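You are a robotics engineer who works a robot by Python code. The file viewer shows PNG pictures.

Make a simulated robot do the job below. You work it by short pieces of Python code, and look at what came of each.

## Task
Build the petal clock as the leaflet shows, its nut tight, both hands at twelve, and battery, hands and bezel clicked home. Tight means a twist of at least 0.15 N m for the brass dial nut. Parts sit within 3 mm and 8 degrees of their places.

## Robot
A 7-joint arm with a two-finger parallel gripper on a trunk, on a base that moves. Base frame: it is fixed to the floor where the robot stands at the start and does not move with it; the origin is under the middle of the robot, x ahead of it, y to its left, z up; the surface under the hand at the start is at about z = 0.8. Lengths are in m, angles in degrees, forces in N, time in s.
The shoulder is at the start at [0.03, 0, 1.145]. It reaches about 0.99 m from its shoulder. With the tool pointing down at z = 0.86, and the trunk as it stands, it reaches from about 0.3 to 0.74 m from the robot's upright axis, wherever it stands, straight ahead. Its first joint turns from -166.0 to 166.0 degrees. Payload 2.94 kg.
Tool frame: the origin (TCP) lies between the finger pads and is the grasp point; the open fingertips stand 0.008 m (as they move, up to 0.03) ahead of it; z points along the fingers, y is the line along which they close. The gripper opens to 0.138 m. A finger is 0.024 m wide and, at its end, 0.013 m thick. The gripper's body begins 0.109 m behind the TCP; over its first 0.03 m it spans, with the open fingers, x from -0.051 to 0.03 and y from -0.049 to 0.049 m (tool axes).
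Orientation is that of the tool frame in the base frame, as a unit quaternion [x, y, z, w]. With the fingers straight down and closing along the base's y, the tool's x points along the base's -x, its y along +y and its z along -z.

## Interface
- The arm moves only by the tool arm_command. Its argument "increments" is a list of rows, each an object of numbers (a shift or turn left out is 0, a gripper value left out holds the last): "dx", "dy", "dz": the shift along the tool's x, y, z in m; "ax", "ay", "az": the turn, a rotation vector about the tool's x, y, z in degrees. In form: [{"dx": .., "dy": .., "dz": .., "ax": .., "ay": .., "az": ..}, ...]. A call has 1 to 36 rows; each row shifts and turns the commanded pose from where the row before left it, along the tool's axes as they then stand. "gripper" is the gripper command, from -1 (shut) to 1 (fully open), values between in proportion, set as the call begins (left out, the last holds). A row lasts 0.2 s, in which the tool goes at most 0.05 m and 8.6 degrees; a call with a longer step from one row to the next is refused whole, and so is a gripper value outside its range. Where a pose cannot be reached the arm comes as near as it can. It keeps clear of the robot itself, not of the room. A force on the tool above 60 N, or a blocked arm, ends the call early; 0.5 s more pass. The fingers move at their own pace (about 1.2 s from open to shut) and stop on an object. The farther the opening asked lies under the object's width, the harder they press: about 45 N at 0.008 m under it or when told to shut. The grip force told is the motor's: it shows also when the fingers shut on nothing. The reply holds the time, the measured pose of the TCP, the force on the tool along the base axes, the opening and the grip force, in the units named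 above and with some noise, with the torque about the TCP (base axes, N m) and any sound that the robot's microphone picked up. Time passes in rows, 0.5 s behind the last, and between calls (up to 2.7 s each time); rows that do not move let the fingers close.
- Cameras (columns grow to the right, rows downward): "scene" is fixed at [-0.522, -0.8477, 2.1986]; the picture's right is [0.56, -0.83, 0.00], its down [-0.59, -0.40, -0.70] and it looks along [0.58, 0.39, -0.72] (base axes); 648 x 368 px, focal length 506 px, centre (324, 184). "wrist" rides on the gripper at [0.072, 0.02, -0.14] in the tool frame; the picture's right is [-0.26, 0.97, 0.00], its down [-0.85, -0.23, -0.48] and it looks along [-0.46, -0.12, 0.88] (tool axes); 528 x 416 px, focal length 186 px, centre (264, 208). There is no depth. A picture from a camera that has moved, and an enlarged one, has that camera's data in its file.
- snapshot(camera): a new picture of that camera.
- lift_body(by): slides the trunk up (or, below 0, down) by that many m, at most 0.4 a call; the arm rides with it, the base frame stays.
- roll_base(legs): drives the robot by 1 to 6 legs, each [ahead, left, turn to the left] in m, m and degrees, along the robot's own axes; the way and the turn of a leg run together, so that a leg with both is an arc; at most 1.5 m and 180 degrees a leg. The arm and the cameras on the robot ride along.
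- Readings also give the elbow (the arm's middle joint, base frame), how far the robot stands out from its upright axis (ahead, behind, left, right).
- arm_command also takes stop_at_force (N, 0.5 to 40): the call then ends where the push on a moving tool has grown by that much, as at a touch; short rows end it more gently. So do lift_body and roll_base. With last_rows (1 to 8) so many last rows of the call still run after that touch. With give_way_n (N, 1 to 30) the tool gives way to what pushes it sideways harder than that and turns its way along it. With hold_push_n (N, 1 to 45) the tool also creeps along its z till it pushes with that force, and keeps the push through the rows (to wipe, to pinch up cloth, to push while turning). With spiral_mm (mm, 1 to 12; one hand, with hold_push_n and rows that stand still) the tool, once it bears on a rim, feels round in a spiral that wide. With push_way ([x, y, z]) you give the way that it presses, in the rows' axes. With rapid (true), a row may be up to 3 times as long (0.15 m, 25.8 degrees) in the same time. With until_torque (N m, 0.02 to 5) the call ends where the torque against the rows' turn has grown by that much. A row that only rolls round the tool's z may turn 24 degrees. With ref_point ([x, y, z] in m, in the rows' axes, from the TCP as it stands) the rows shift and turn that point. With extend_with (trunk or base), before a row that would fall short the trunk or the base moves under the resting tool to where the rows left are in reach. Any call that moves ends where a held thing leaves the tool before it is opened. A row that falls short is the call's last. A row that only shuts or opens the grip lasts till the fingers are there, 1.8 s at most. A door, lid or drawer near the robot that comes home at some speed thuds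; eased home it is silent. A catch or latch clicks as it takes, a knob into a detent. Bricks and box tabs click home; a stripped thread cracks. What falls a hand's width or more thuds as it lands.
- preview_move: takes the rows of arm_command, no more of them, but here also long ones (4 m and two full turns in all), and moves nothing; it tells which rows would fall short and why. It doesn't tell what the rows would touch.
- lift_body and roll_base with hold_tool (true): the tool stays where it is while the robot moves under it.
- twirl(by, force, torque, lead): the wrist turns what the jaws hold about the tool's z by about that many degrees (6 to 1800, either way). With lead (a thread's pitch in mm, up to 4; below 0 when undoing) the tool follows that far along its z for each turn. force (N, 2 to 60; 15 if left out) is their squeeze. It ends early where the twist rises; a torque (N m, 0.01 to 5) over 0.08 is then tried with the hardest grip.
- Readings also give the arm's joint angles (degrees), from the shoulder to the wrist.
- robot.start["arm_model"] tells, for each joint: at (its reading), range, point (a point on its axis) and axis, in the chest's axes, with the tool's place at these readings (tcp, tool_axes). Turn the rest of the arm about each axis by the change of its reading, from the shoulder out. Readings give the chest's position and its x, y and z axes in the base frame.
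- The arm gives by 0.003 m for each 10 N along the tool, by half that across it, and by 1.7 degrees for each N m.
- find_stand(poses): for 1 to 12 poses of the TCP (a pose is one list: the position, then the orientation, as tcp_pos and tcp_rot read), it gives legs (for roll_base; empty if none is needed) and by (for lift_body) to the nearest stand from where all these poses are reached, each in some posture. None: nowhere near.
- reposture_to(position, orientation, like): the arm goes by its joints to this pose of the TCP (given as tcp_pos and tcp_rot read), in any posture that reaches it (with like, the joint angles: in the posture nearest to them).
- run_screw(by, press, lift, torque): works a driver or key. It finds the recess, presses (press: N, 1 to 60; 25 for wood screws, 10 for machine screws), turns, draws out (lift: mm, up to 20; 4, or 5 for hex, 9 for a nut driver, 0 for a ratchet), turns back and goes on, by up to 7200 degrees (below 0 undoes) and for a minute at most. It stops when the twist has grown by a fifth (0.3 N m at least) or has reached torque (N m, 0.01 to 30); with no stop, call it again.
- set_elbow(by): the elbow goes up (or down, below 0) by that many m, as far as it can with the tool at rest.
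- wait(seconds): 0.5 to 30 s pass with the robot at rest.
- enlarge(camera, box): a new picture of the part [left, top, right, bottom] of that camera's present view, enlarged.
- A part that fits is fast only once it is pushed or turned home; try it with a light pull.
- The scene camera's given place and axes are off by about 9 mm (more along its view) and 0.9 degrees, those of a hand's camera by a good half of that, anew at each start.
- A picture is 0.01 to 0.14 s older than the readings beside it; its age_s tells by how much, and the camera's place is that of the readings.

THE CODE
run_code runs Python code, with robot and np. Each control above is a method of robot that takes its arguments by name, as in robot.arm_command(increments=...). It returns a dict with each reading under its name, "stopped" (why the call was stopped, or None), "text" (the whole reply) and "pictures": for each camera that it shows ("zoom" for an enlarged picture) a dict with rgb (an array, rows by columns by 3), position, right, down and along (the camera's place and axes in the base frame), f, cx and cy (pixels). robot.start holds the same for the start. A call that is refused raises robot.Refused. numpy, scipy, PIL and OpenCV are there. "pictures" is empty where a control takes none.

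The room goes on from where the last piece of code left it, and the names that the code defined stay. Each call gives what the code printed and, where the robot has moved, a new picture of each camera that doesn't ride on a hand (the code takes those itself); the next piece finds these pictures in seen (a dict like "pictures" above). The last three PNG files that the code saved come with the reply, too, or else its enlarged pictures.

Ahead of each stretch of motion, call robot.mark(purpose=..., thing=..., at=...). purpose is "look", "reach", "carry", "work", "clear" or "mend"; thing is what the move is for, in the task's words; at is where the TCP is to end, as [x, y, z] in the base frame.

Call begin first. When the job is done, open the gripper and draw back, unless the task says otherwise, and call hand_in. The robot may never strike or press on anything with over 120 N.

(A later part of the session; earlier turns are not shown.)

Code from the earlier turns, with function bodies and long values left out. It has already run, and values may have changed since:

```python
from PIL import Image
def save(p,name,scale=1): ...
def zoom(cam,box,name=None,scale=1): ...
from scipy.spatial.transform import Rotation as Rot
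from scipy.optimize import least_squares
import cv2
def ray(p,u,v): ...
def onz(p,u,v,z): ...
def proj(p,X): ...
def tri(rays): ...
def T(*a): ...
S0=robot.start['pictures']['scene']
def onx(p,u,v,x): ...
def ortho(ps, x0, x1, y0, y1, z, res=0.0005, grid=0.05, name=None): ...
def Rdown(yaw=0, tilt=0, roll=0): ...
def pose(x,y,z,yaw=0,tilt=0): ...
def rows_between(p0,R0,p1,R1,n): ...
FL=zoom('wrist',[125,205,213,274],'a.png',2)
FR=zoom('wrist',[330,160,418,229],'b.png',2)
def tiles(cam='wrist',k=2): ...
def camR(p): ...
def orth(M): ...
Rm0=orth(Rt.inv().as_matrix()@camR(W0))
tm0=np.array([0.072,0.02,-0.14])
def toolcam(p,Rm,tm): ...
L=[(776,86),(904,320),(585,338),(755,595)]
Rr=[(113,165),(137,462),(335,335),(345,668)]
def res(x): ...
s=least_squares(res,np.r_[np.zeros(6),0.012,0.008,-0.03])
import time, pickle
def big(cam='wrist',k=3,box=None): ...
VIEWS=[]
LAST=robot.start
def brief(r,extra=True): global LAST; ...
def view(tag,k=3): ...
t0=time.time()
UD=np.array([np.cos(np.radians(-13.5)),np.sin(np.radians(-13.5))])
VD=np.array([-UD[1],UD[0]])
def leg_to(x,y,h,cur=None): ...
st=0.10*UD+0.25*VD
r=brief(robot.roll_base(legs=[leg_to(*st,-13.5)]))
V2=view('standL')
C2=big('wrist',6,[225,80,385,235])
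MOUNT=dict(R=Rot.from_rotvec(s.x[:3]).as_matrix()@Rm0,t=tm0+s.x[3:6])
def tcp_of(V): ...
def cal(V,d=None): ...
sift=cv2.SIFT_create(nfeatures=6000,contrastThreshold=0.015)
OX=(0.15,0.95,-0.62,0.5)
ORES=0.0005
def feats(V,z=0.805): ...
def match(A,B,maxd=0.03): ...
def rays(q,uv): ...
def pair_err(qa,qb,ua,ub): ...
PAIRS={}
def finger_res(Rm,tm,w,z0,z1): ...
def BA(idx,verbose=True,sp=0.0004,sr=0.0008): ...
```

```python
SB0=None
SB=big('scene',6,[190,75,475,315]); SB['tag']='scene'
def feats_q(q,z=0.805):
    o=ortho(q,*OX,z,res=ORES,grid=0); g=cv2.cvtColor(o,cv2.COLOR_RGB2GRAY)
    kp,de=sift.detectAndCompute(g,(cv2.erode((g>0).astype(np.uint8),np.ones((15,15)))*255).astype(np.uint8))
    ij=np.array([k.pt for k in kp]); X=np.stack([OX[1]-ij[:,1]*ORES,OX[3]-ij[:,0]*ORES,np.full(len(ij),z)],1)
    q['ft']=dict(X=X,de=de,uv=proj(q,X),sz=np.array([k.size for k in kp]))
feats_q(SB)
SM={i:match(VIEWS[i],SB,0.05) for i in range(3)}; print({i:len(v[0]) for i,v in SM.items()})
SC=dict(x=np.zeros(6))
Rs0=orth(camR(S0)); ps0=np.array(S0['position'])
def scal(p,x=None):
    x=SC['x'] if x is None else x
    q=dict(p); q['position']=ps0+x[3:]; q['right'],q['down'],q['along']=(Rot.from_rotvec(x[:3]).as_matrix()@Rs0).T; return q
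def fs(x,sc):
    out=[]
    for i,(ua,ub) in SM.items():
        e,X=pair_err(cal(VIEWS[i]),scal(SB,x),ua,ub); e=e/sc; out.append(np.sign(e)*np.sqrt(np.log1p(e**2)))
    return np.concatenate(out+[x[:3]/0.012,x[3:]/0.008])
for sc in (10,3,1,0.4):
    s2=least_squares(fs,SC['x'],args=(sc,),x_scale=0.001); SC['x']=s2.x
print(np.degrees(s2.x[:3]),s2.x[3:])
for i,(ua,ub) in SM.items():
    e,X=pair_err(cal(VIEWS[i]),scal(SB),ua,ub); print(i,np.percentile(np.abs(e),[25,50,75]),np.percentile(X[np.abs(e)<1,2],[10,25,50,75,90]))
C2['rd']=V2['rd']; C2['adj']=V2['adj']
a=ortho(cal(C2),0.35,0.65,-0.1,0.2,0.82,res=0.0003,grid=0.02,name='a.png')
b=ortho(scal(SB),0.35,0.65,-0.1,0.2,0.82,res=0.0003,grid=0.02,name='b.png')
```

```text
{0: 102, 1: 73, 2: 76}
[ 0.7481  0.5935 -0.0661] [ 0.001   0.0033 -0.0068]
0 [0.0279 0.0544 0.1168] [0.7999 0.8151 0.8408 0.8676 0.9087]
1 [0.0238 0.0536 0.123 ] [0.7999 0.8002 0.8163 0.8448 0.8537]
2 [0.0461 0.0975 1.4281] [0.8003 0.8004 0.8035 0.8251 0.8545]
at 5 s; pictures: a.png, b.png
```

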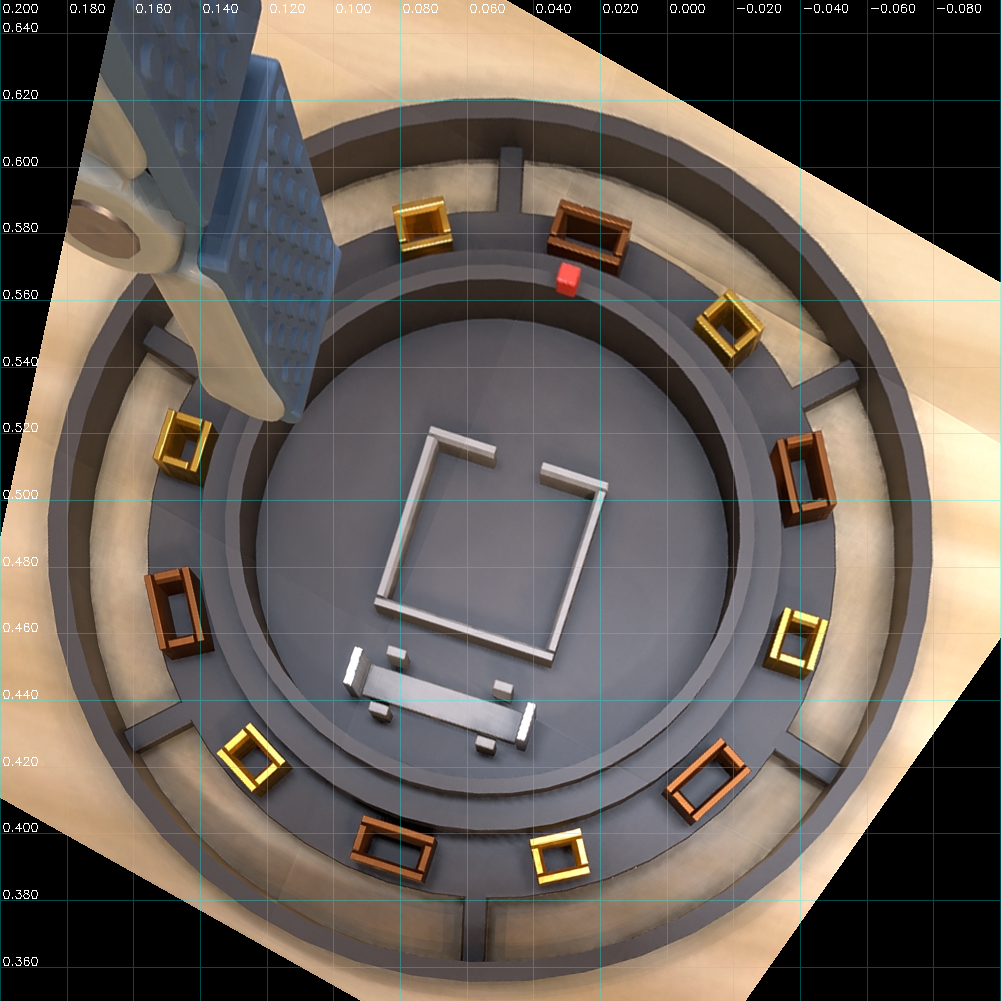

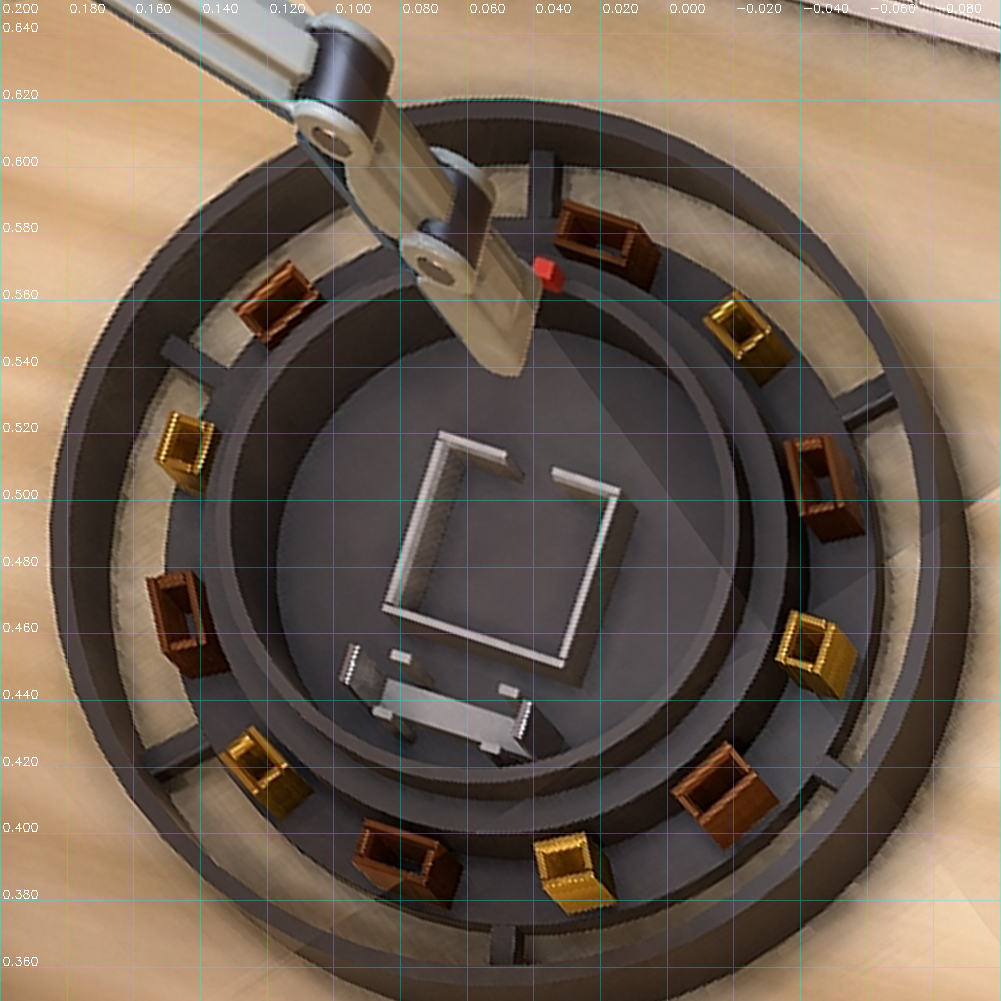

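```python
def oray(q,c,r,x1,y1,z,res):
    X=np.array([x1-r*res,y1-c*res,z]); o=np.array(q['position']); d=X-o; return o,d/np.linalg.norm(d)
qa,qb=cal(C2),scal(SB)
def T2(a,b): 
    X,e=tri([oray(qa,*a,0.65,0.2,0.82,0.0003),oray(qb,*b,0.65,0.2,0.82,0.0003)]); return X,round(e[0]*2000,2)
pk=dict(TL=((430,427),(440,431)),TR=((608,483),(620,489)),BR=((552,664),(564,668)),BL=((375,605),(383,608)),pin=((569,275),(543,266)),
 eL=((353,665),(349,664)),eR=((528,721),(523,719)),p1=((396,652),(400,656)),p2=((503,688),(508,690)),p3=((378,709),(382,714)),p4=((485,744),(490,748)),
 g3=((797,641),(807,641)),b12=((591,222),(594,227)),g9=((183,438),(185,438)),b6=((392,849),(399,851)))
P={k:T2(*v) for k,v in pk.items()}
for k,v in P.items(): print(k,v)
fr=np.array([P[k][0] for k in ('TL','TR','BR','BL')]); print(fr.mean(0),np.linalg.norm(fr-np.roll(fr,1,0),axis=1),np.degrees(np.arctan2(*(fr[0]+fr[1]-fr[2]-fr[3])[[1,0]])))
# movement and leaflet
pw=zoom('wrist',[400,190,488,280]); pw['rd']=V2['rd']; pw['adj']=V2['adj']; qw=cal(pw)
print('mov corner',[onz(qw,616/2,306/2,z) for z in (0.815,0.825)],'tip',[onz(qw,623/2,506/2,z) for z in (0.85,0.86,0.87)])
q2=cal(V2); print('leaflet bottom',onz(q2,1117,699,0.799),onz(q2,611,800,0.799))
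qs=scal(S0)
A_=onz(q2,1117,699,0.799); B_=onz(q2,611,800,0.799)
def onplane(q,u,v,n,P0):
    o,d=ray(q,u,v); return o+d*((P0-o)@n)/(d@n)
n=(A_-B_)/np.linalg.norm(A_-B_); print('top left',onplane(qs,328,80.5,n,A_),'top right',onplane(qs,408,131,n,B_),np.degrees(np.arctan2(n[1],n[0]))-90)
ps=zoom('scene',[250,95,330,150]); print('battery',onz(scal(ps),770/2,530/2,0.82))
save(ps,'a.png')
for uw in (0.88,0.9,0.92):
    B=onplane(qs,492,58,np.r_[UD,0],np.r_[UD*uw,0]); F=onz(qs,388,108,B[2]); print(uw,B,F,F[:2]@UD)
print('skirting',[onz(qs,u,v,0)[:2]@UD for u,v in ((480,360),(445,328))])
```

```text
TL (array([0.5245, 0.0714, 0.8148]), 0.18)
TR (array([0.5073, 0.0173, 0.8147]), 0.17)
BR (array([0.4525, 0.0341, 0.8152]), 0.96)
BL (array([0.4701, 0.0879, 0.8162]), 0.68)
pin (array([0.5606, 0.0296, 0.8316]), 0.63)
eL (array([0.4498, 0.094 , 0.8217]), 0.53)
eR (array([0.4331, 0.0417, 0.822 ]), 0.4)
p1 (array([0.455 , 0.0816, 0.8176]), 0.21)
p2 (array([0.4443, 0.049 , 0.8179]), 0.38)
p3 (array([0.4378, 0.0871, 0.8174]), 0.35)
p4 (array([0.4273, 0.0546, 0.8175]), 0.0)
g3 (array([ 0.4592, -0.0402,  0.8169]), 1.27)
b12 (array([0.5836, 0.0227, 0.8187]), 1.08)
g9 (array([0.5193, 0.1454, 0.8189]), 0.33)
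b6 (array([0.3959, 0.0823, 0.8176]), 1.08)
[0.4886 0.0527 0.8152] [0.0569 0.0568 0.0573 0.0566] -16.900090926975032
mov corner [array([0.757 , 0.2917, 0.815 ]), array([0.7452, 0.2842, 0.825 ])] tip [array([0.7763, 0.2634, 0.85  ]), array([0.7625, 0.256 , 0.86  ]), array([0.7487, 0.2486, 0.87  ])]
leaflet bottom [0.7117 0.1355 0.799 ] [ 0.602  -0.2728  0.799 ]
top left [0.8539 0.0974 1.0603] top right [ 0.7416 -0.3103  1.069 ] -15.03859805217553
battery [0.7519 0.1779 0.82  ]
0.88 [ 0.7805 -0.5186  1.4051] [ 0.4167 -0.3855  1.4051] 0.49519846522747785
0.9 [ 0.8024 -0.5132  1.3919] [ 0.4325 -0.3778  1.3919] 0.5087282327252352
0.92 [ 0.8243 -0.5077  1.3786] [ 0.4483 -0.3701  1.3786] 0.5222580002229924
skirting [np.float64(0.8680719107095415), np.float64(0.8777643455402431)]
at 5 s; pictures: a.png
```

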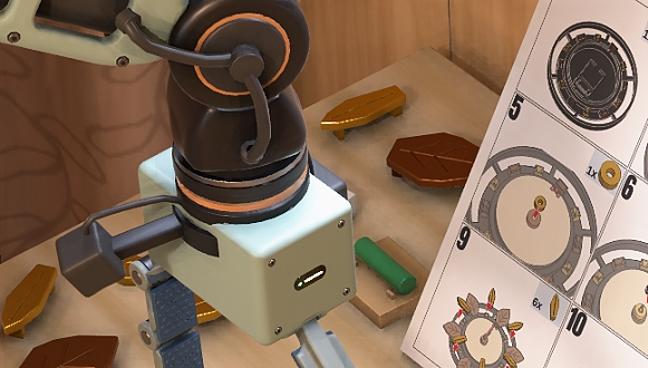

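```python
def cur():
    return np.array(LAST['tcp_pos'],float),Rot.from_quat(LAST['tcp_rot'])
def gcmd(w): return float(np.clip(w/0.138*2-1,-1,1))
def plan(wps,v=0.04,w=8.0,blend=0.04,start=None,ease=True,hold=0):
    p0,R0=start or cur()
    P_=[p0]+[np.array(a,float) for a,_ in wps]; RR=[R0]
    for _,b in wps: RR.append(RR[-1] if b is None else b)
    n=len(P_)-1
    def at(s):
        i=int(min(max(np.floor(s),0),n-1)); t=s-i
        return P_[i]+(P_[i+1]-P_[i])*t, RR[i]*Rot.from_rotvec((RR[i].inv()*RR[i+1]).as_rotvec()*t)
    Ls=[max(np.linalg.norm(P_[i+1]-P_[i]),1e-6) for i in range(n)]
    S=np.linspace(0,n,120*n+1); pts=[];rs=[]
    for s in S:
        p,R=at(s); k=int(round(s))
        if 0<k<n and blend>0:
            a=min(0.45,blend/Ls[k-1]); b=min(0.45,blend/Ls[k])
            if k-a<s<k+b:
                t=0.5*(s-(k-a))/a if s<k else 0.5+0.5*(s-k)/b
                p=(1-t)**2*at(k-a)[0]+2*t*(1-t)*P_[k]+t*t*at(k+b)[0]
        pts.append(p);rs.append(R.as_quat())
    pts=np.array(pts); rs=Rot.from_quat(rs)
    c=np.r_[0,np.cumsum(np.maximum(np.linalg.norm(np.diff(pts,axis=0),axis=1)/v,np.degrees((rs[:-1].inv()*rs[1:]).magnitude())/w)+1e-9)]
    tot=c[-1]
    if ease and tot>1.5:
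        N=int(np.ceil(tot+1.6)); wt=np.ones(N); wt[0]=0.5; wt[-1]=0.3; wt[-2]=min(wt[-2],0.65)
        while wt.sum()<tot: wt=np.r_[wt[:1],1,wt[1:]]
    else: wt=np.ones(max(1,int(np.ceil(tot))))
    cs=np.cumsum(wt)/wt.sum()*tot; rows=[];pp,Rp=p0,R0; poses=[]
    for x in cs:
        j=np.interp(x,c,np.arange(len(c))); i=int(min(np.floor(j),len(c)-2)); t=j-i
        pn=pts[i]*(1-t)+pts[i+1]*t; Rn=rs[i]*Rot.from_rotvec((rs[i].inv()*rs[i+1]).as_rotvec()*t)
        d=Rp.inv().apply(pn-pp); a=np.degrees((Rp.inv()*Rn).as_rotvec())
        rows.append(dict(dx=float(d[0]),dy=float(d[1]),dz=float(d[2]),ax=float(a[0]),ay=float(a[1]),az=float(a[2]))); pp,Rp=pn,Rn
    return rows+[dict(dx=0.0)]*hold
def go(wps,grip=None,v=0.04,w=8.0,blend=0.04,hold=0,check=True,ease=True,start=None,**kw):
    rows=plan(wps,v,w,blend,hold=hold,ease=ease,start=start)
    assert len(rows)<=36,len(rows)
    if check:
        t=robot.preview_move(increments=rows)['text']
        if 'every row is in reach' not in t: raise RuntimeError(t)
    if grip is not None: kw['gripper']=gcmd(grip)
    return brief(robot.arm_command(increments=rows,**kw))
robot.mark(purpose='reach',thing='clock movement',at=[0.762,0.257,0.84])
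r=go([([0.745,0.262,0.935],Rdown(-15))],grip=0.085); print(r['joint angles'],r['elbow'],r['chest position'])
V3=view('over movement'); save(V3,'a.png')
```

```text
t 7.4 p [0.7461, 0.2631, 0.9352] ypr [-15.06   0.23  -0.03] F [-0.1, 0.9, -0.9] T [0.0, 0.02, 0.0] open 0.0845 gf 0.1 | stop: None | joints allow a turn about the tool's z of: [180.0, -220.0]
[-12.8, 35.1, 9.0, 79.9, -5.5, 65.7, 23.6] [0.4174, 0.2168, 1.3215] [0.1545, 0.2222, 1.0458]
at 7 s; pictures: scene, a.png
```

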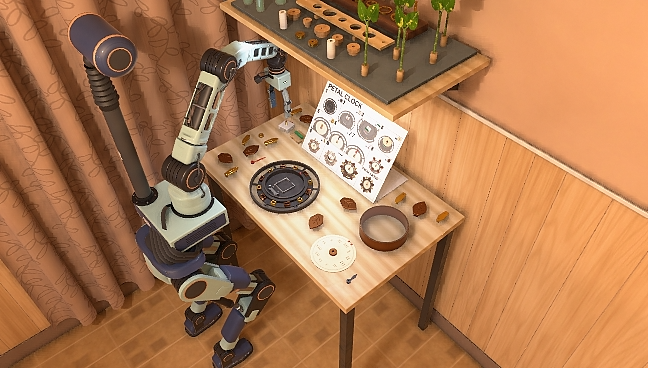

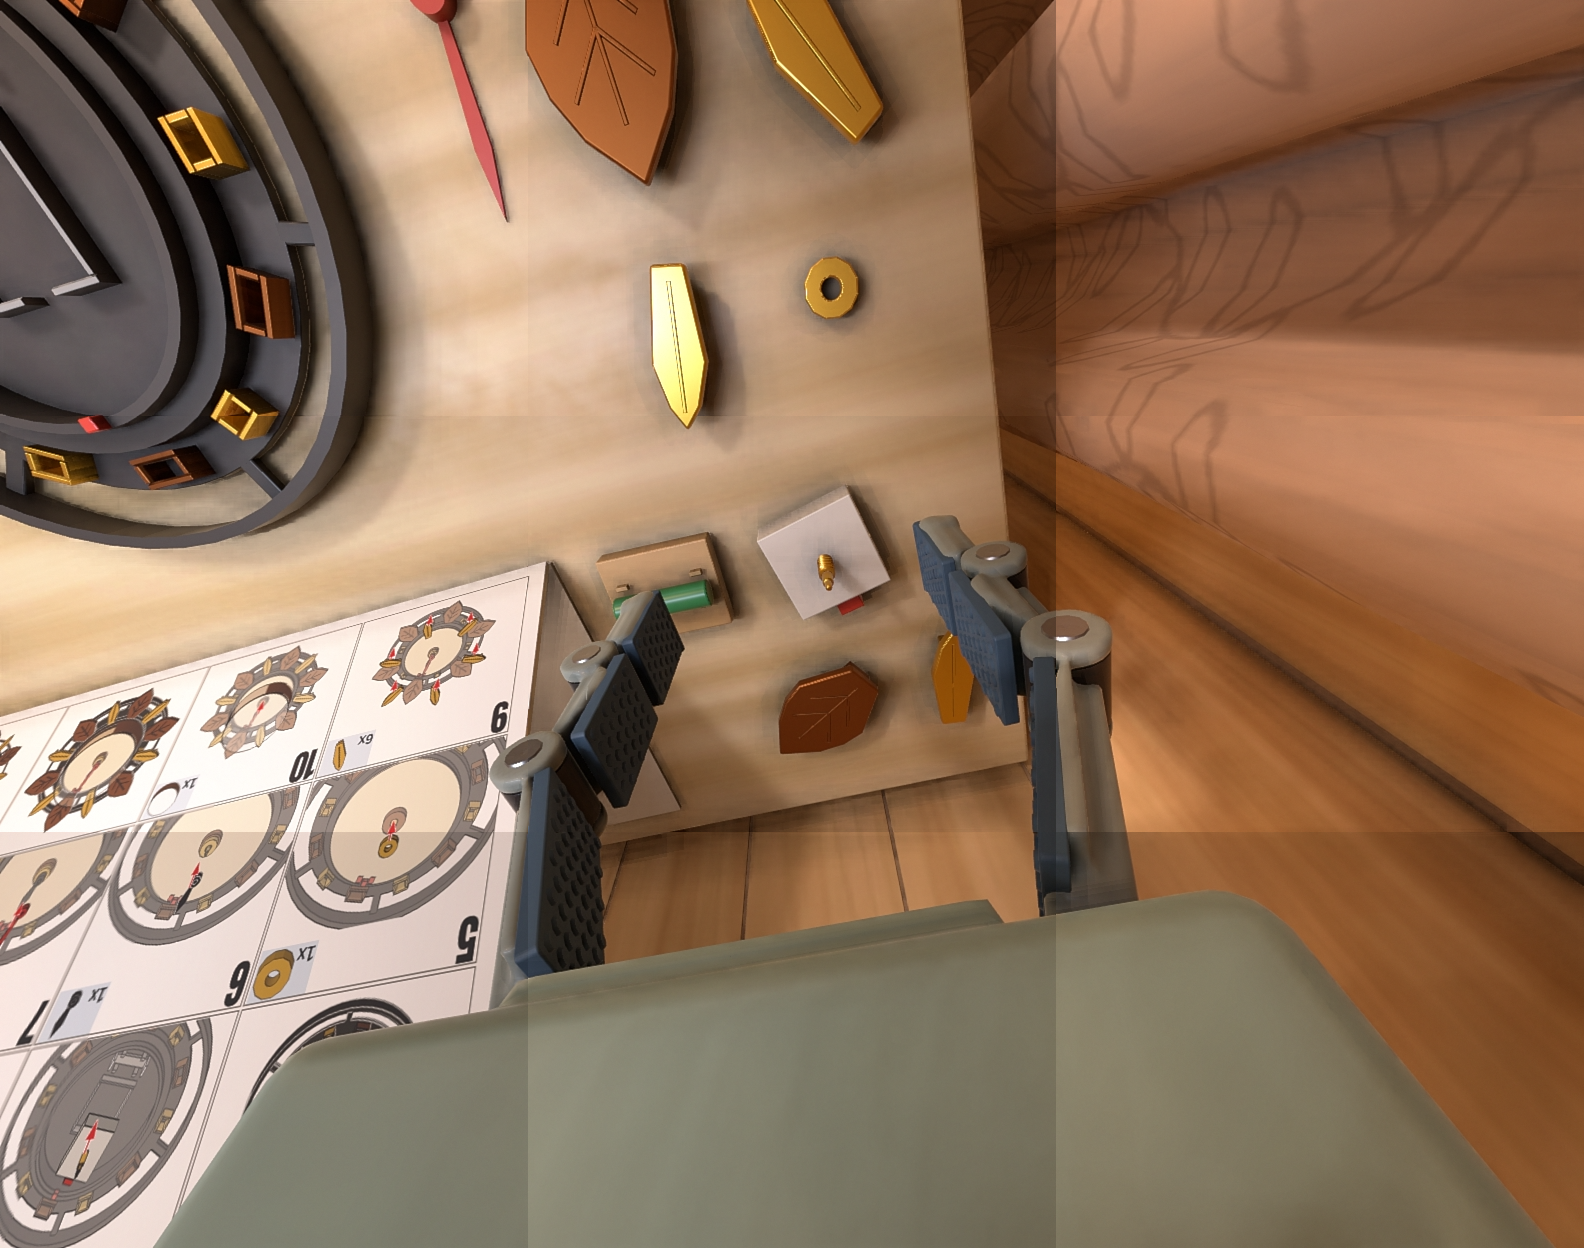

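```python
def wz(box,V=None,k=6):
    V=V or VIEWS[-1]; p=big('wrist',k,box); p['rd']=V['rd']; p['adj']=V.get('adj'); return cal(p)
def addview(V,prev=None,z=0.81):
    i=[k for k,x in enumerate(VIEWS) if x is V][0]
    if 'ft' not in V: feats(V,z)
    for j in (prev if prev is not None else range(i)):
        if 'ft' in VIEWS[j]: PAIRS[j,i]=match(VIEWS[j],V)
addview(V3); BA([0,1,2,3])
SB=big('scene',6,[190,75,475,315]); feats_q(SB)
SM={i:match(VIEWS[i],SB,0.05) for i in range(4)}; print({i:len(v[0]) for i,v in SM.items()})
for sc in (1,0.3):
    s2=least_squares(fs,SC['x'],args=(sc,),x_scale=0.001); SC['x']=s2.x
print(np.degrees(s2.x[:3]),s2.x[3:])
for i,(ua,ub) in SM.items():
    e,X=pair_err(cal(VIEWS[i]),scal(SB),ua,ub); print(i,np.percentile(np.abs(e),[25,50,75]),np.percentile(X[np.abs(e)<1,2],[10,25,50,75,90]))
M3=wz([190,150,330,260]); save(M3,'a.png',1.6)
ps=scal(big('scene',6,[270,100,315,145])); save(ps,'b.png',4)
pl=wz([0,240,180,416]); Image.fromarray(pl['rgb'][::-1,::-1]).save('c.png')
```

```text
mount rot [-0.3099 -0.3046  0.4047] +- [0.1453 0.1705 0.101 ] t [ 0.0762  0.0197 -0.1422] +- [0.0004 0.0005 0.0011] pad [ 0.0116  0.0081 -0.0246]
0 start [ 0.0043 -0.0339 -0.008 ] [ 0.0521 -0.0151  0.3933]
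1 lowered [ 0.0197 -0.0251 -0.002 ] [ 0.4057 -0.0701  0.1207]
2 standL [-0.0069  0.0449 -0.0077] [-0.4577  0.0852 -0.514 ]
3 over movement [0. 0. 0.] [0. 0. 0.]
0 1 340 [0.1211 0.2555] [0.8016 0.8136 0.8249 0.8482 0.8584]
0 2 184 [0.0831 0.1834] [0.8011 0.8017 0.8273 0.8451 0.8551]
1 2 155 [0.1101 0.2005] [0.8007 0.8013 0.8285 0.8465 0.8534]
finger [-1.3781 -0.2166 -1.297   0.1973  1.775  -0.0048  0.6655  1.0517  1.0944 -1.3274  1.1659 -2.7414 -1.2321  0.8701 -0.6317  1.5035  0.1384]
{0: 120, 1: 96, 2: 88, 3: 2}
[ 0.7907  0.6278 -0.0659] [ 0.0023  0.0027 -0.0072]
0 [0.0257 0.0569 0.1315] [0.8002 0.8138 0.8324 0.8634 0.8981]
1 [0.0244 0.0529 0.1444] [0.8002 0.8006 0.8165 0.8391 0.8533]
2 [0.0349 0.1047 1.4045] [0.8005 0.8008 0.8037 0.8367 0.8774]
3 [2.3533 4.245  6.1367] [0.831 0.831 0.831 0.831 0.831]
at 7 s; pictures: a.png, b.png, c.png
```

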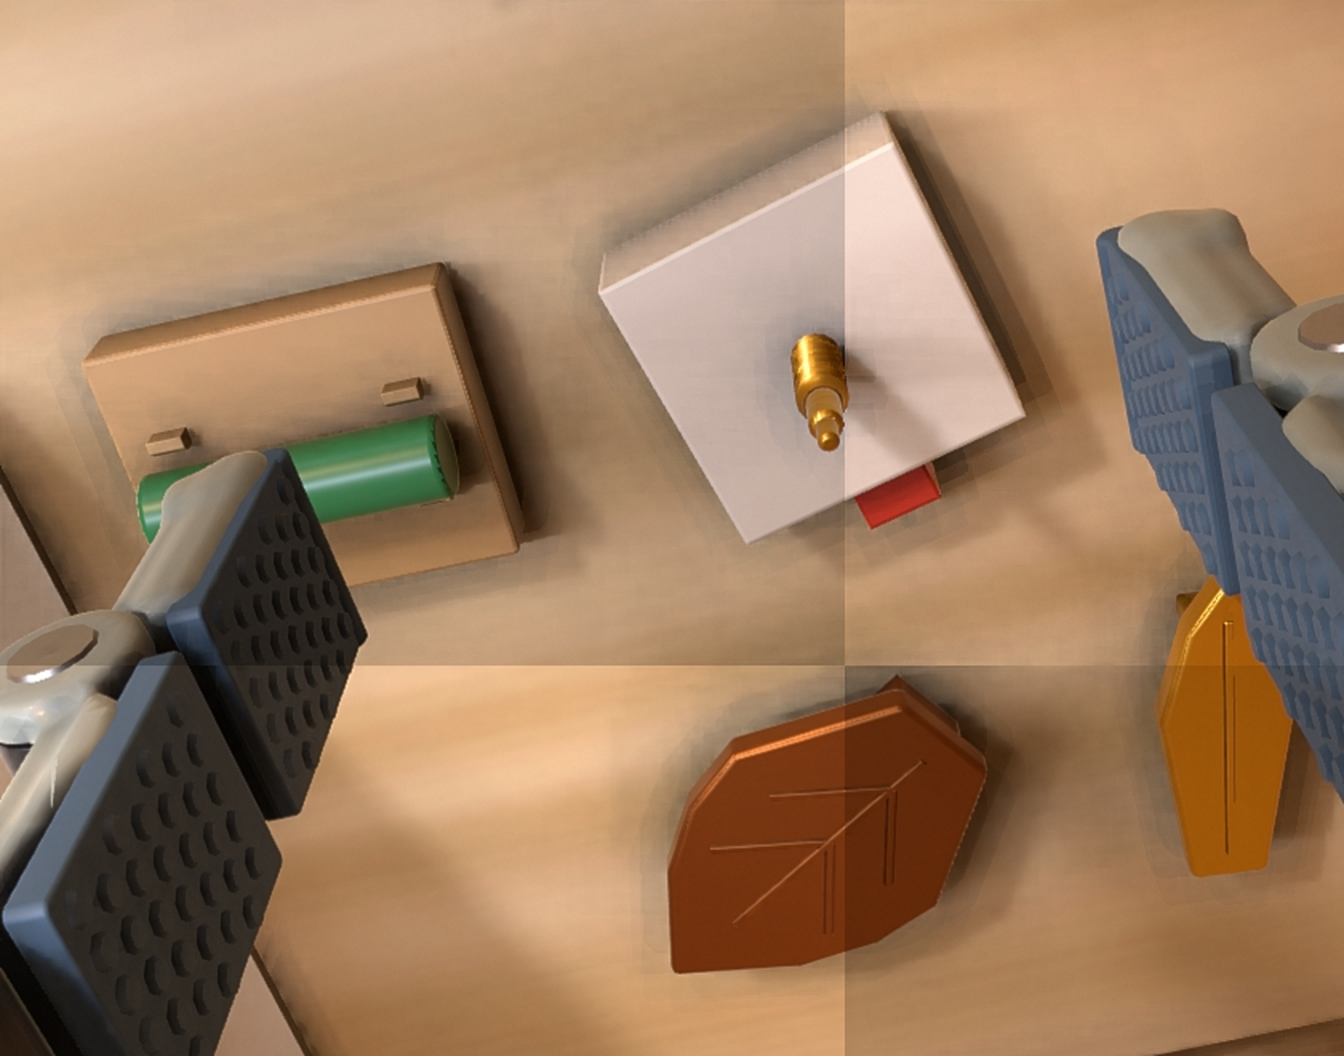

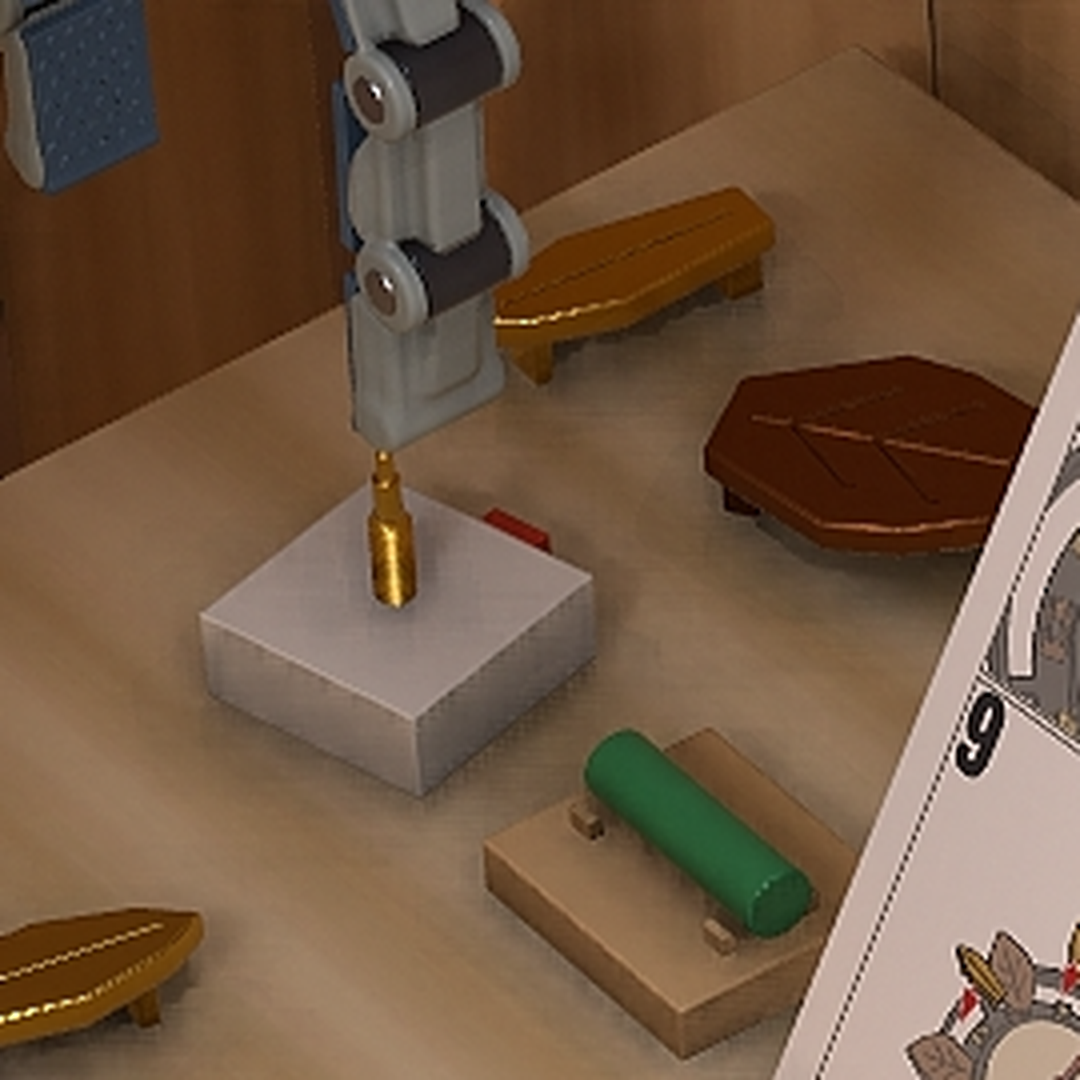

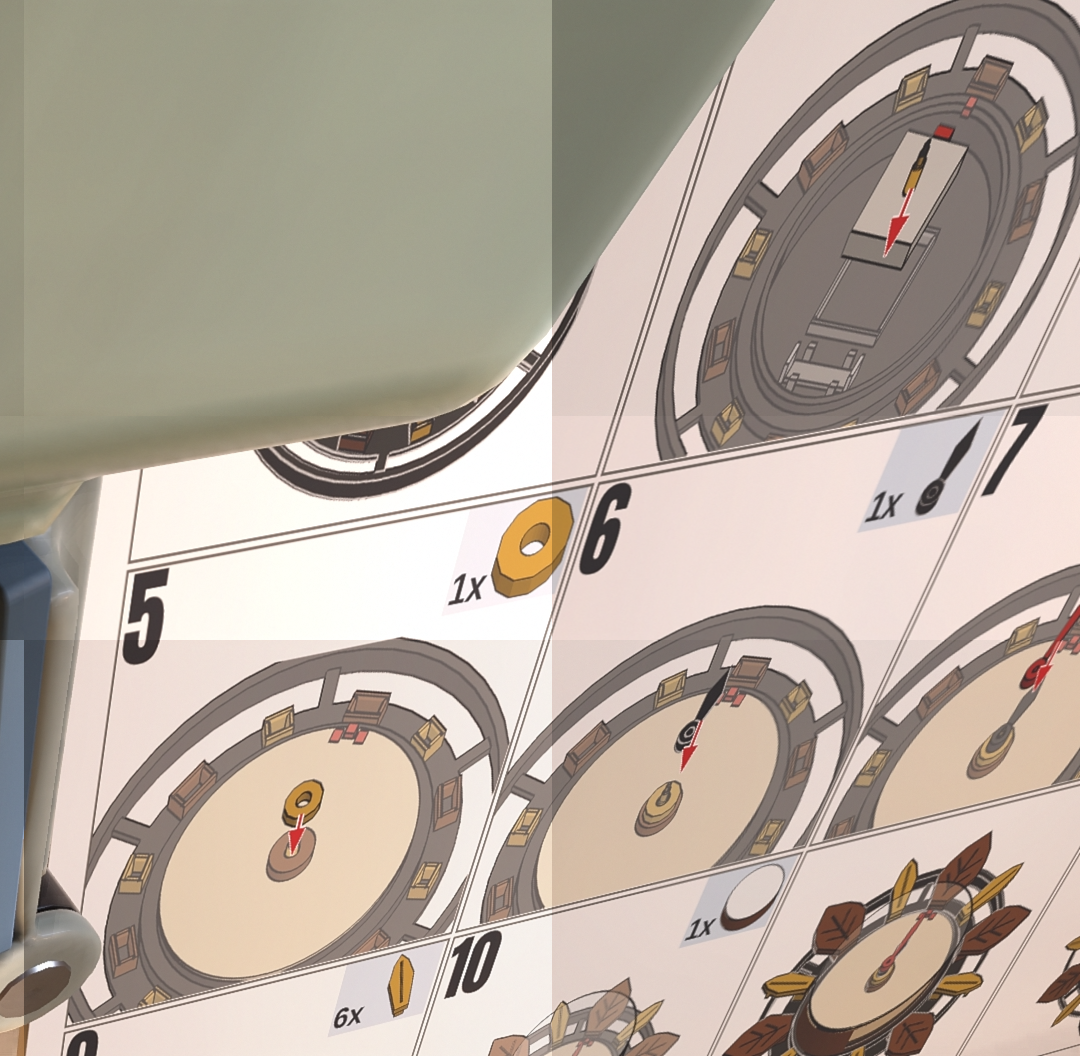

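```python
def TT(*a):
    X,e=tri([ray(q,u/s_,v/s_) for q,s_,u,v in a]); return X,round(max(e)*2000,2)
for nm,a,b in (('nr',(599,293),(416,717)),('nl',(895,143),(200,615)),('fr',(748,544),(593,578)),('nr bottom',(606,253),(420,797)),('tip',(828,441),(383,456)),('tabR',(871,528),(549,533)),('tabL',(941,495),(497,509)),
   ('rest nr',(84,361),(681,1013)),('rest nl',(433,287),(484,848)),('rest nl bottom',(447,263),(488,888)),('chock',(403,397),(585,813))):
    print(nm,TT((M3,1.6,*a),(ps,4,*b)))
for z in (0.822,0.824):
    c=np.array([onz(M3,u/1.6,v/1.6,z) for u,v in ((599,293),(895,143),(1026,415),(748,544))])
    print(z,c.mean(0),np.linalg.norm(c-np.roll(c,1,0),axis=1),np.degrees(np.arctan2(*(c[2]+c[3]-c[0]-c[1])[[1,0]])),np.degrees(np.arctan2(*(c[1]+c[2]-c[0]-c[3])[[1,0]]))-90)
def tcam(q): return toolcam(q,MOUNT['R'],MOUNT['t'])
def ony(q,u,v,y):
    o,d=ray(q,u,v); return o+d*(y-o[1])/d[1]
print([ony(tcam(M3),u/1.6,v/1.6,y) for u,v,y in ((281,452,-0.0425),(367,637,-0.0425),(1098,240,0.0425),(1136,450,0.0425))])
print('scene tip',TT((ps,4,157,140),(M3,1.6,1136,450)),TT((ps,4,52,192),(M3,1.6,1098,240)))
```

```text
nr (array([0.7521, 0.2404, 0.8173]), 0.08)
nl (array([0.7546, 0.2904, 0.8167]), 0.71)
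fr (array([0.8018, 0.2381, 0.8163]), 0.62)
nr bottom (array([0.752 , 0.2408, 0.799 ]), 0.44)
tip (array([0.7778, 0.264 , 0.8489]), 0.91)
tabR (array([0.8121, 0.2561, 0.8116]), 0.33)
tabL (array([0.8132, 0.2689, 0.8107]), 0.07)
rest nr (array([0.722 , 0.1606, 0.8081]), 0.21)
rest nl (array([0.7401, 0.2163, 0.8073]), 1.48)
rest nl bottom (array([0.7406, 0.2171, 0.797 ]), 0.62)
chock (array([0.752 , 0.203 , 0.8128]), 0.67)
0.822 [0.7764 0.2648 0.822 ] [0.0486 0.0491 0.0485 0.0488] -2.67496376976235 -2.9163056881273803
0.824 [0.7756 0.2651 0.824 ] [0.0482 0.0487 0.0482 0.0484] -2.6749637697623414 -2.9163056881275224
[array([ 0.0119, -0.0425,  0.0245]), array([-0.0122, -0.0425,  0.0261]), array([0.0109, 0.0425, 0.0263]), array([-0.0126,  0.0425,  0.0261])]
scene tip (array([0.7688, 0.3011, 0.9087]), 1.25) (array([0.7464, 0.3071, 0.9089]), 0.38)
at 7 s; pictures: none, as the robot has not moved
```

```python
c=np.array([onz(M3,u/1.6,v/1.6,0.817) for u,v in ((599,293),(895,143),(1026,415),(748,544))]); MC=c.mean(0); print(MC)
r=go([([MC[0],MC[1],0.885],Rdown(-2.8)),([MC[0],MC[1],0.8385],Rdown(-2.8))],grip=0.066,v=0.025,blend=0.02)
V4=view('at movement'); q=wz([190,130,350,260]); save(q,'a.png',1.3)
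ps=scal(big('scene',6,[270,100,315,145])); save(ps,'b.png',3)
```

```text
[0.7783 0.2641 0.817 ]
t 8.9 p [0.7764, 0.2649, 0.8369] ypr [-2.52  0.    0.11] F [0.3, 0.4, -0.4] T [0.0, 0.0, 0.01] open 0.0659 gf 0.1 | stop: None | joints allow a turn about the tool's z of: [190.0, -210.0]
at 9 s; pictures: scene, a.png, b.png
```

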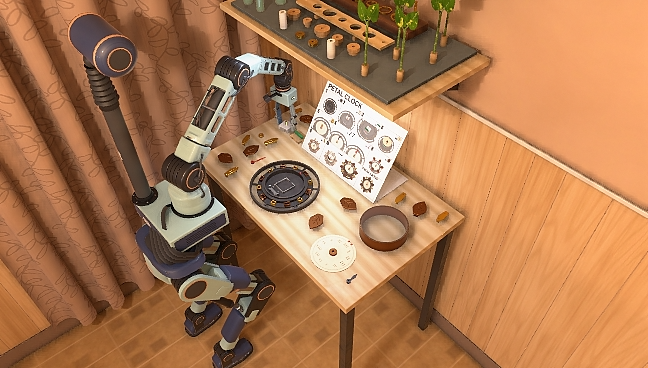

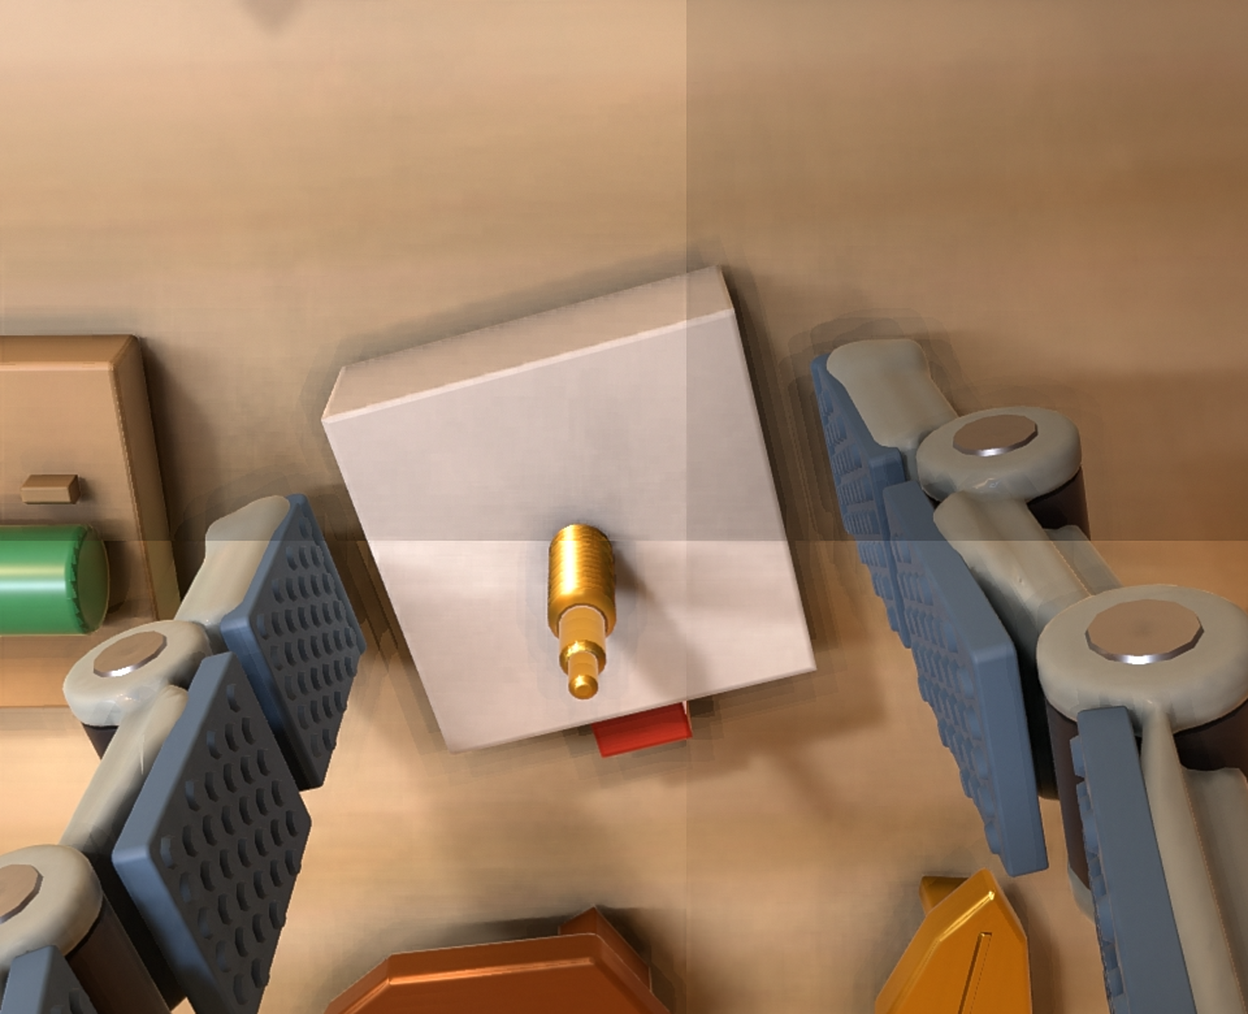

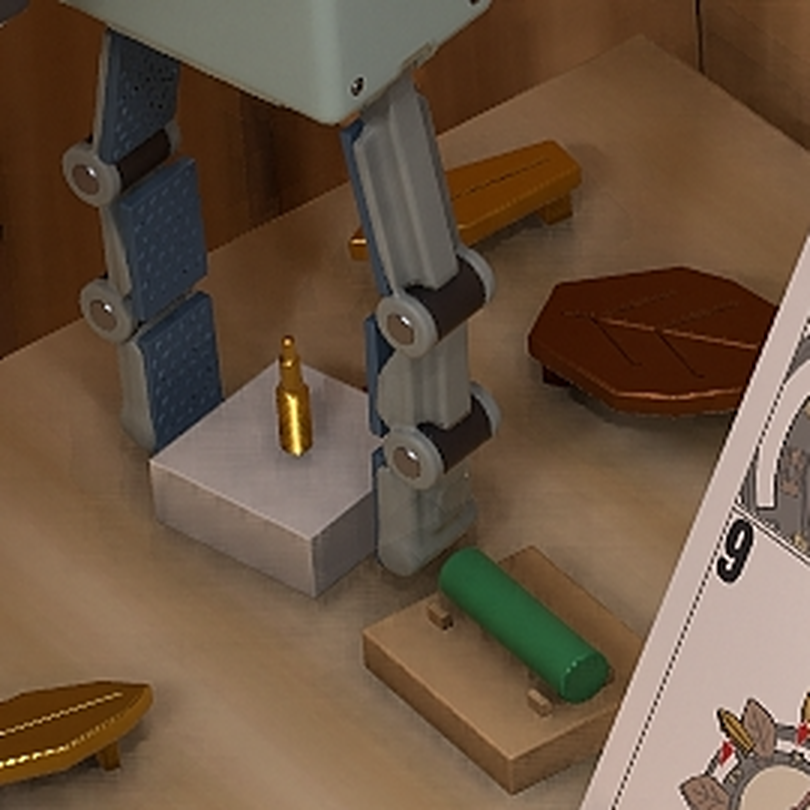

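```python
def fitplanar(q,pix,model,s_=1,z0=0.02,fixz=None,tilt=False):
    # pose (x,y,z,yaw) of a level model, in the frame of camera q
    pix=np.array(pix,float)/s_; model=np.array(model,float)
    def X(x):
        R=Rot.from_euler('z',x[3])
        if tilt: R=R*Rot.from_rotvec([x[4],x[5],0])
        return R.apply(model)+[x[0],x[1],x[2] if fixz is None else fixz]
    c=np.mean([onz(q,u,v,z0) for u,v in pix],0); best=None
    for y0 in (0,1.6,3.1,-1.6):
        s=least_squares(lambda x:(proj(q,X(x))-pix).ravel(),np.r_[c,y0,[0,0] if tilt else []],x_scale=0.001)
        if best is None or s.cost<best.cost-1e-6: best=s
    x=best.x.copy(); x[3:]=(np.degrees(x[3:])+180)%360-180
    if fixz is not None: x[2]=fixz
    return x,np.abs(best.fun).max()
pix=[(323,421),(735,311),(817,670),(451,754)]
sq=[[-.025,-.025,0],[-.025,.025,0],[.025,.025,0],[.025,-.025,0]]
print(fitplanar(q,pix,sq,1.3,0.817)); print(fitplanar(M3,[(599,293),(895,143),(1026,415),(748,544)],sq,1.6,0.817))
sqt=[[.025,-.025,0],[.025,.025,0],[-.025,.025,0],[-.025,-.025,0]]
print(fitplanar(tcam(q),pix,sqt,1.3,0.02))
print([ony(tcam(q),u/1.3,v/1.3,y) for u,v,y in ((305,497,-0.033),(367,648,-0.033),(811,362,0.033))])
for V in VIEWS:
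    Rt=Rot.from_quat(V['rd']['tcp_rot']); pt=np.array(V['rd']['tcp_pos'])
    print(V['tag'],Rt.inv().apply(V['position']-pt),np.degrees(Rot.from_matrix(Rt.inv().as_matrix()@orth(camR(V))@Rm0.T).as_rotvec()))
AM=robot.start['arm_model']
def FK(qd):
    T=np.eye(4)
    for a,a0,pt,ax in zip(qd,AM['at'],AM['point'],AM['axis']):
        R=Rot.from_rotvec(np.array(ax)/np.linalg.norm(ax)*np.radians(a-a0)).as_matrix(); M=np.eye(4); M[:3,:3]=R; M[:3,3]=np.array(pt)-R@np.array(pt); T=T@M
    return T[:3,:3]@np.array(AM['tcp'])+T[:3,3],T[:3,:3]@np.array(AM['tool_axes']).T
for V in VIEWS:
    rd=V['rd']; A=np.array(rd['chest axes']).T; p,R=FK(rd['joint angles']); print(V['tag'],np.array(rd['chest position'])+A@p,np.array(rd['chest position'])+A.T@p,rd['tcp_pos'],rd['chest position'],rd['chest axes'][0])
```

```text
(array([ 0.7785,  0.2648,  0.8164, -2.7375]), np.float64(1.2467512694337302))
(array([ 0.7788,  0.2639,  0.8156, -2.8043]), np.float64(0.6813688802749311))
(array([-0.0021, -0.    ,  0.0204,  0.1935]), np.float64(1.1384361222949337))
[array([ 0.0113, -0.033 ,  0.0281]), array([-0.0122, -0.033 ,  0.0286]), array([0.0112, 0.033 , 0.029 ])]
start [ 0.073   0.0181 -0.1412] [-0.  0.  0.]
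lowered [ 0.0704  0.0194 -0.1384] [ 0.092   0.1088 -0.1669]
standL [ 0.0728  0.0194 -0.1388] [0.1175 0.036  0.0063]
over movement [ 0.0725  0.0194 -0.1401] [ 0.0887  0.103  -0.1324]
at movement [ 0.0719  0.0178 -0.1388] [0.1251 0.0651 0.2334]
start [ 0.3184 -0.146   1.1088] [ 0.3184 -0.146   1.1088] [0.3198, -0.146, 1.1078] [-0.0008, 0.0003, 1.1457] [1.0, 0.0, 0.0]
lowered [ 0.3193 -0.1455  1.0086] [ 0.3193 -0.1455  1.0087] [0.3193, -0.1458, 1.009] [-0.0, 0.0006, 1.0468] [1.0, 0.0, -0.0001]
standL [0.4294 0.0039 1.0071] [0.499 0.156 1.007] [0.4294, 0.0026, 1.0093] [0.1542, 0.2218, 1.0458] [0.9712, -0.2383, 0.0002]
over movement [0.7462 0.2642 0.9343] [0.6595 0.5334 0.9343] [0.7461, 0.2631, 0.9352] [0.1545, 0.2222, 1.0458] [0.9712, -0.2384, 0.0]
at movement [0.7772 0.2648 0.8353] [0.6868 0.5482 0.8354] [0.7764, 0.2649, 0.8369] [0.1547, 0.2222, 1.0458] [0.9712, -0.2384, -0.0001]
at 9 s; pictures: none, as the robot has not moved
```

```python
CC=np.array([0.4886,0.0527]); CH=-17.0
def grip(w,n=1): return brief(robot.arm_command(increments=[dict(dx=0.0)]*n,gripper=gcmd(w)))
grip(0.044)
q=None
robot.mark(purpose='carry',thing='clock movement',at=[0.487,0.053,0.845])
p,_=cur(); Rp=Rdown(CH-0.2); off=Rp.apply([-0.0021,0,0])[:2]
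r=go([([p[0],p[1],0.905],None),([*(CC-off),0.905],Rp),([*(CC-off),0.868],Rp)],blend=0.035)
V5=view('movement over frame'); q=wz([170,90,370,280]); save(q,'a.png',1.1)
ps=scal(big('scene',6,[255,155,315,215])); save(ps,'b.png',3)
```

```text
t 9.9 p [0.7763, 0.2649, 0.8369] ypr [-2.52 -0.11  0.12] F [0.7, -0.2, 0.4] T [0.01, -0.02, -0.02] open 0.0501 gf 25.8 | stop: None | mean force: [-0.03, -0.01, 0.05] / joints allow a turn about the tool's z of: [190.0, -210.0]
t 12.9 p [0.4874, 0.0521, 0.8681] ypr [-17.13  -0.26  -0.19] F [0.0, 1.2, -0.7] T [0.0, 0.01, 0.01] open 0.0501 gf 25.8 | stop: None | joints allow a turn about the tool's z of: [190.0, -170.0]
at 13 s; pictures: scene, a.png, b.png
```

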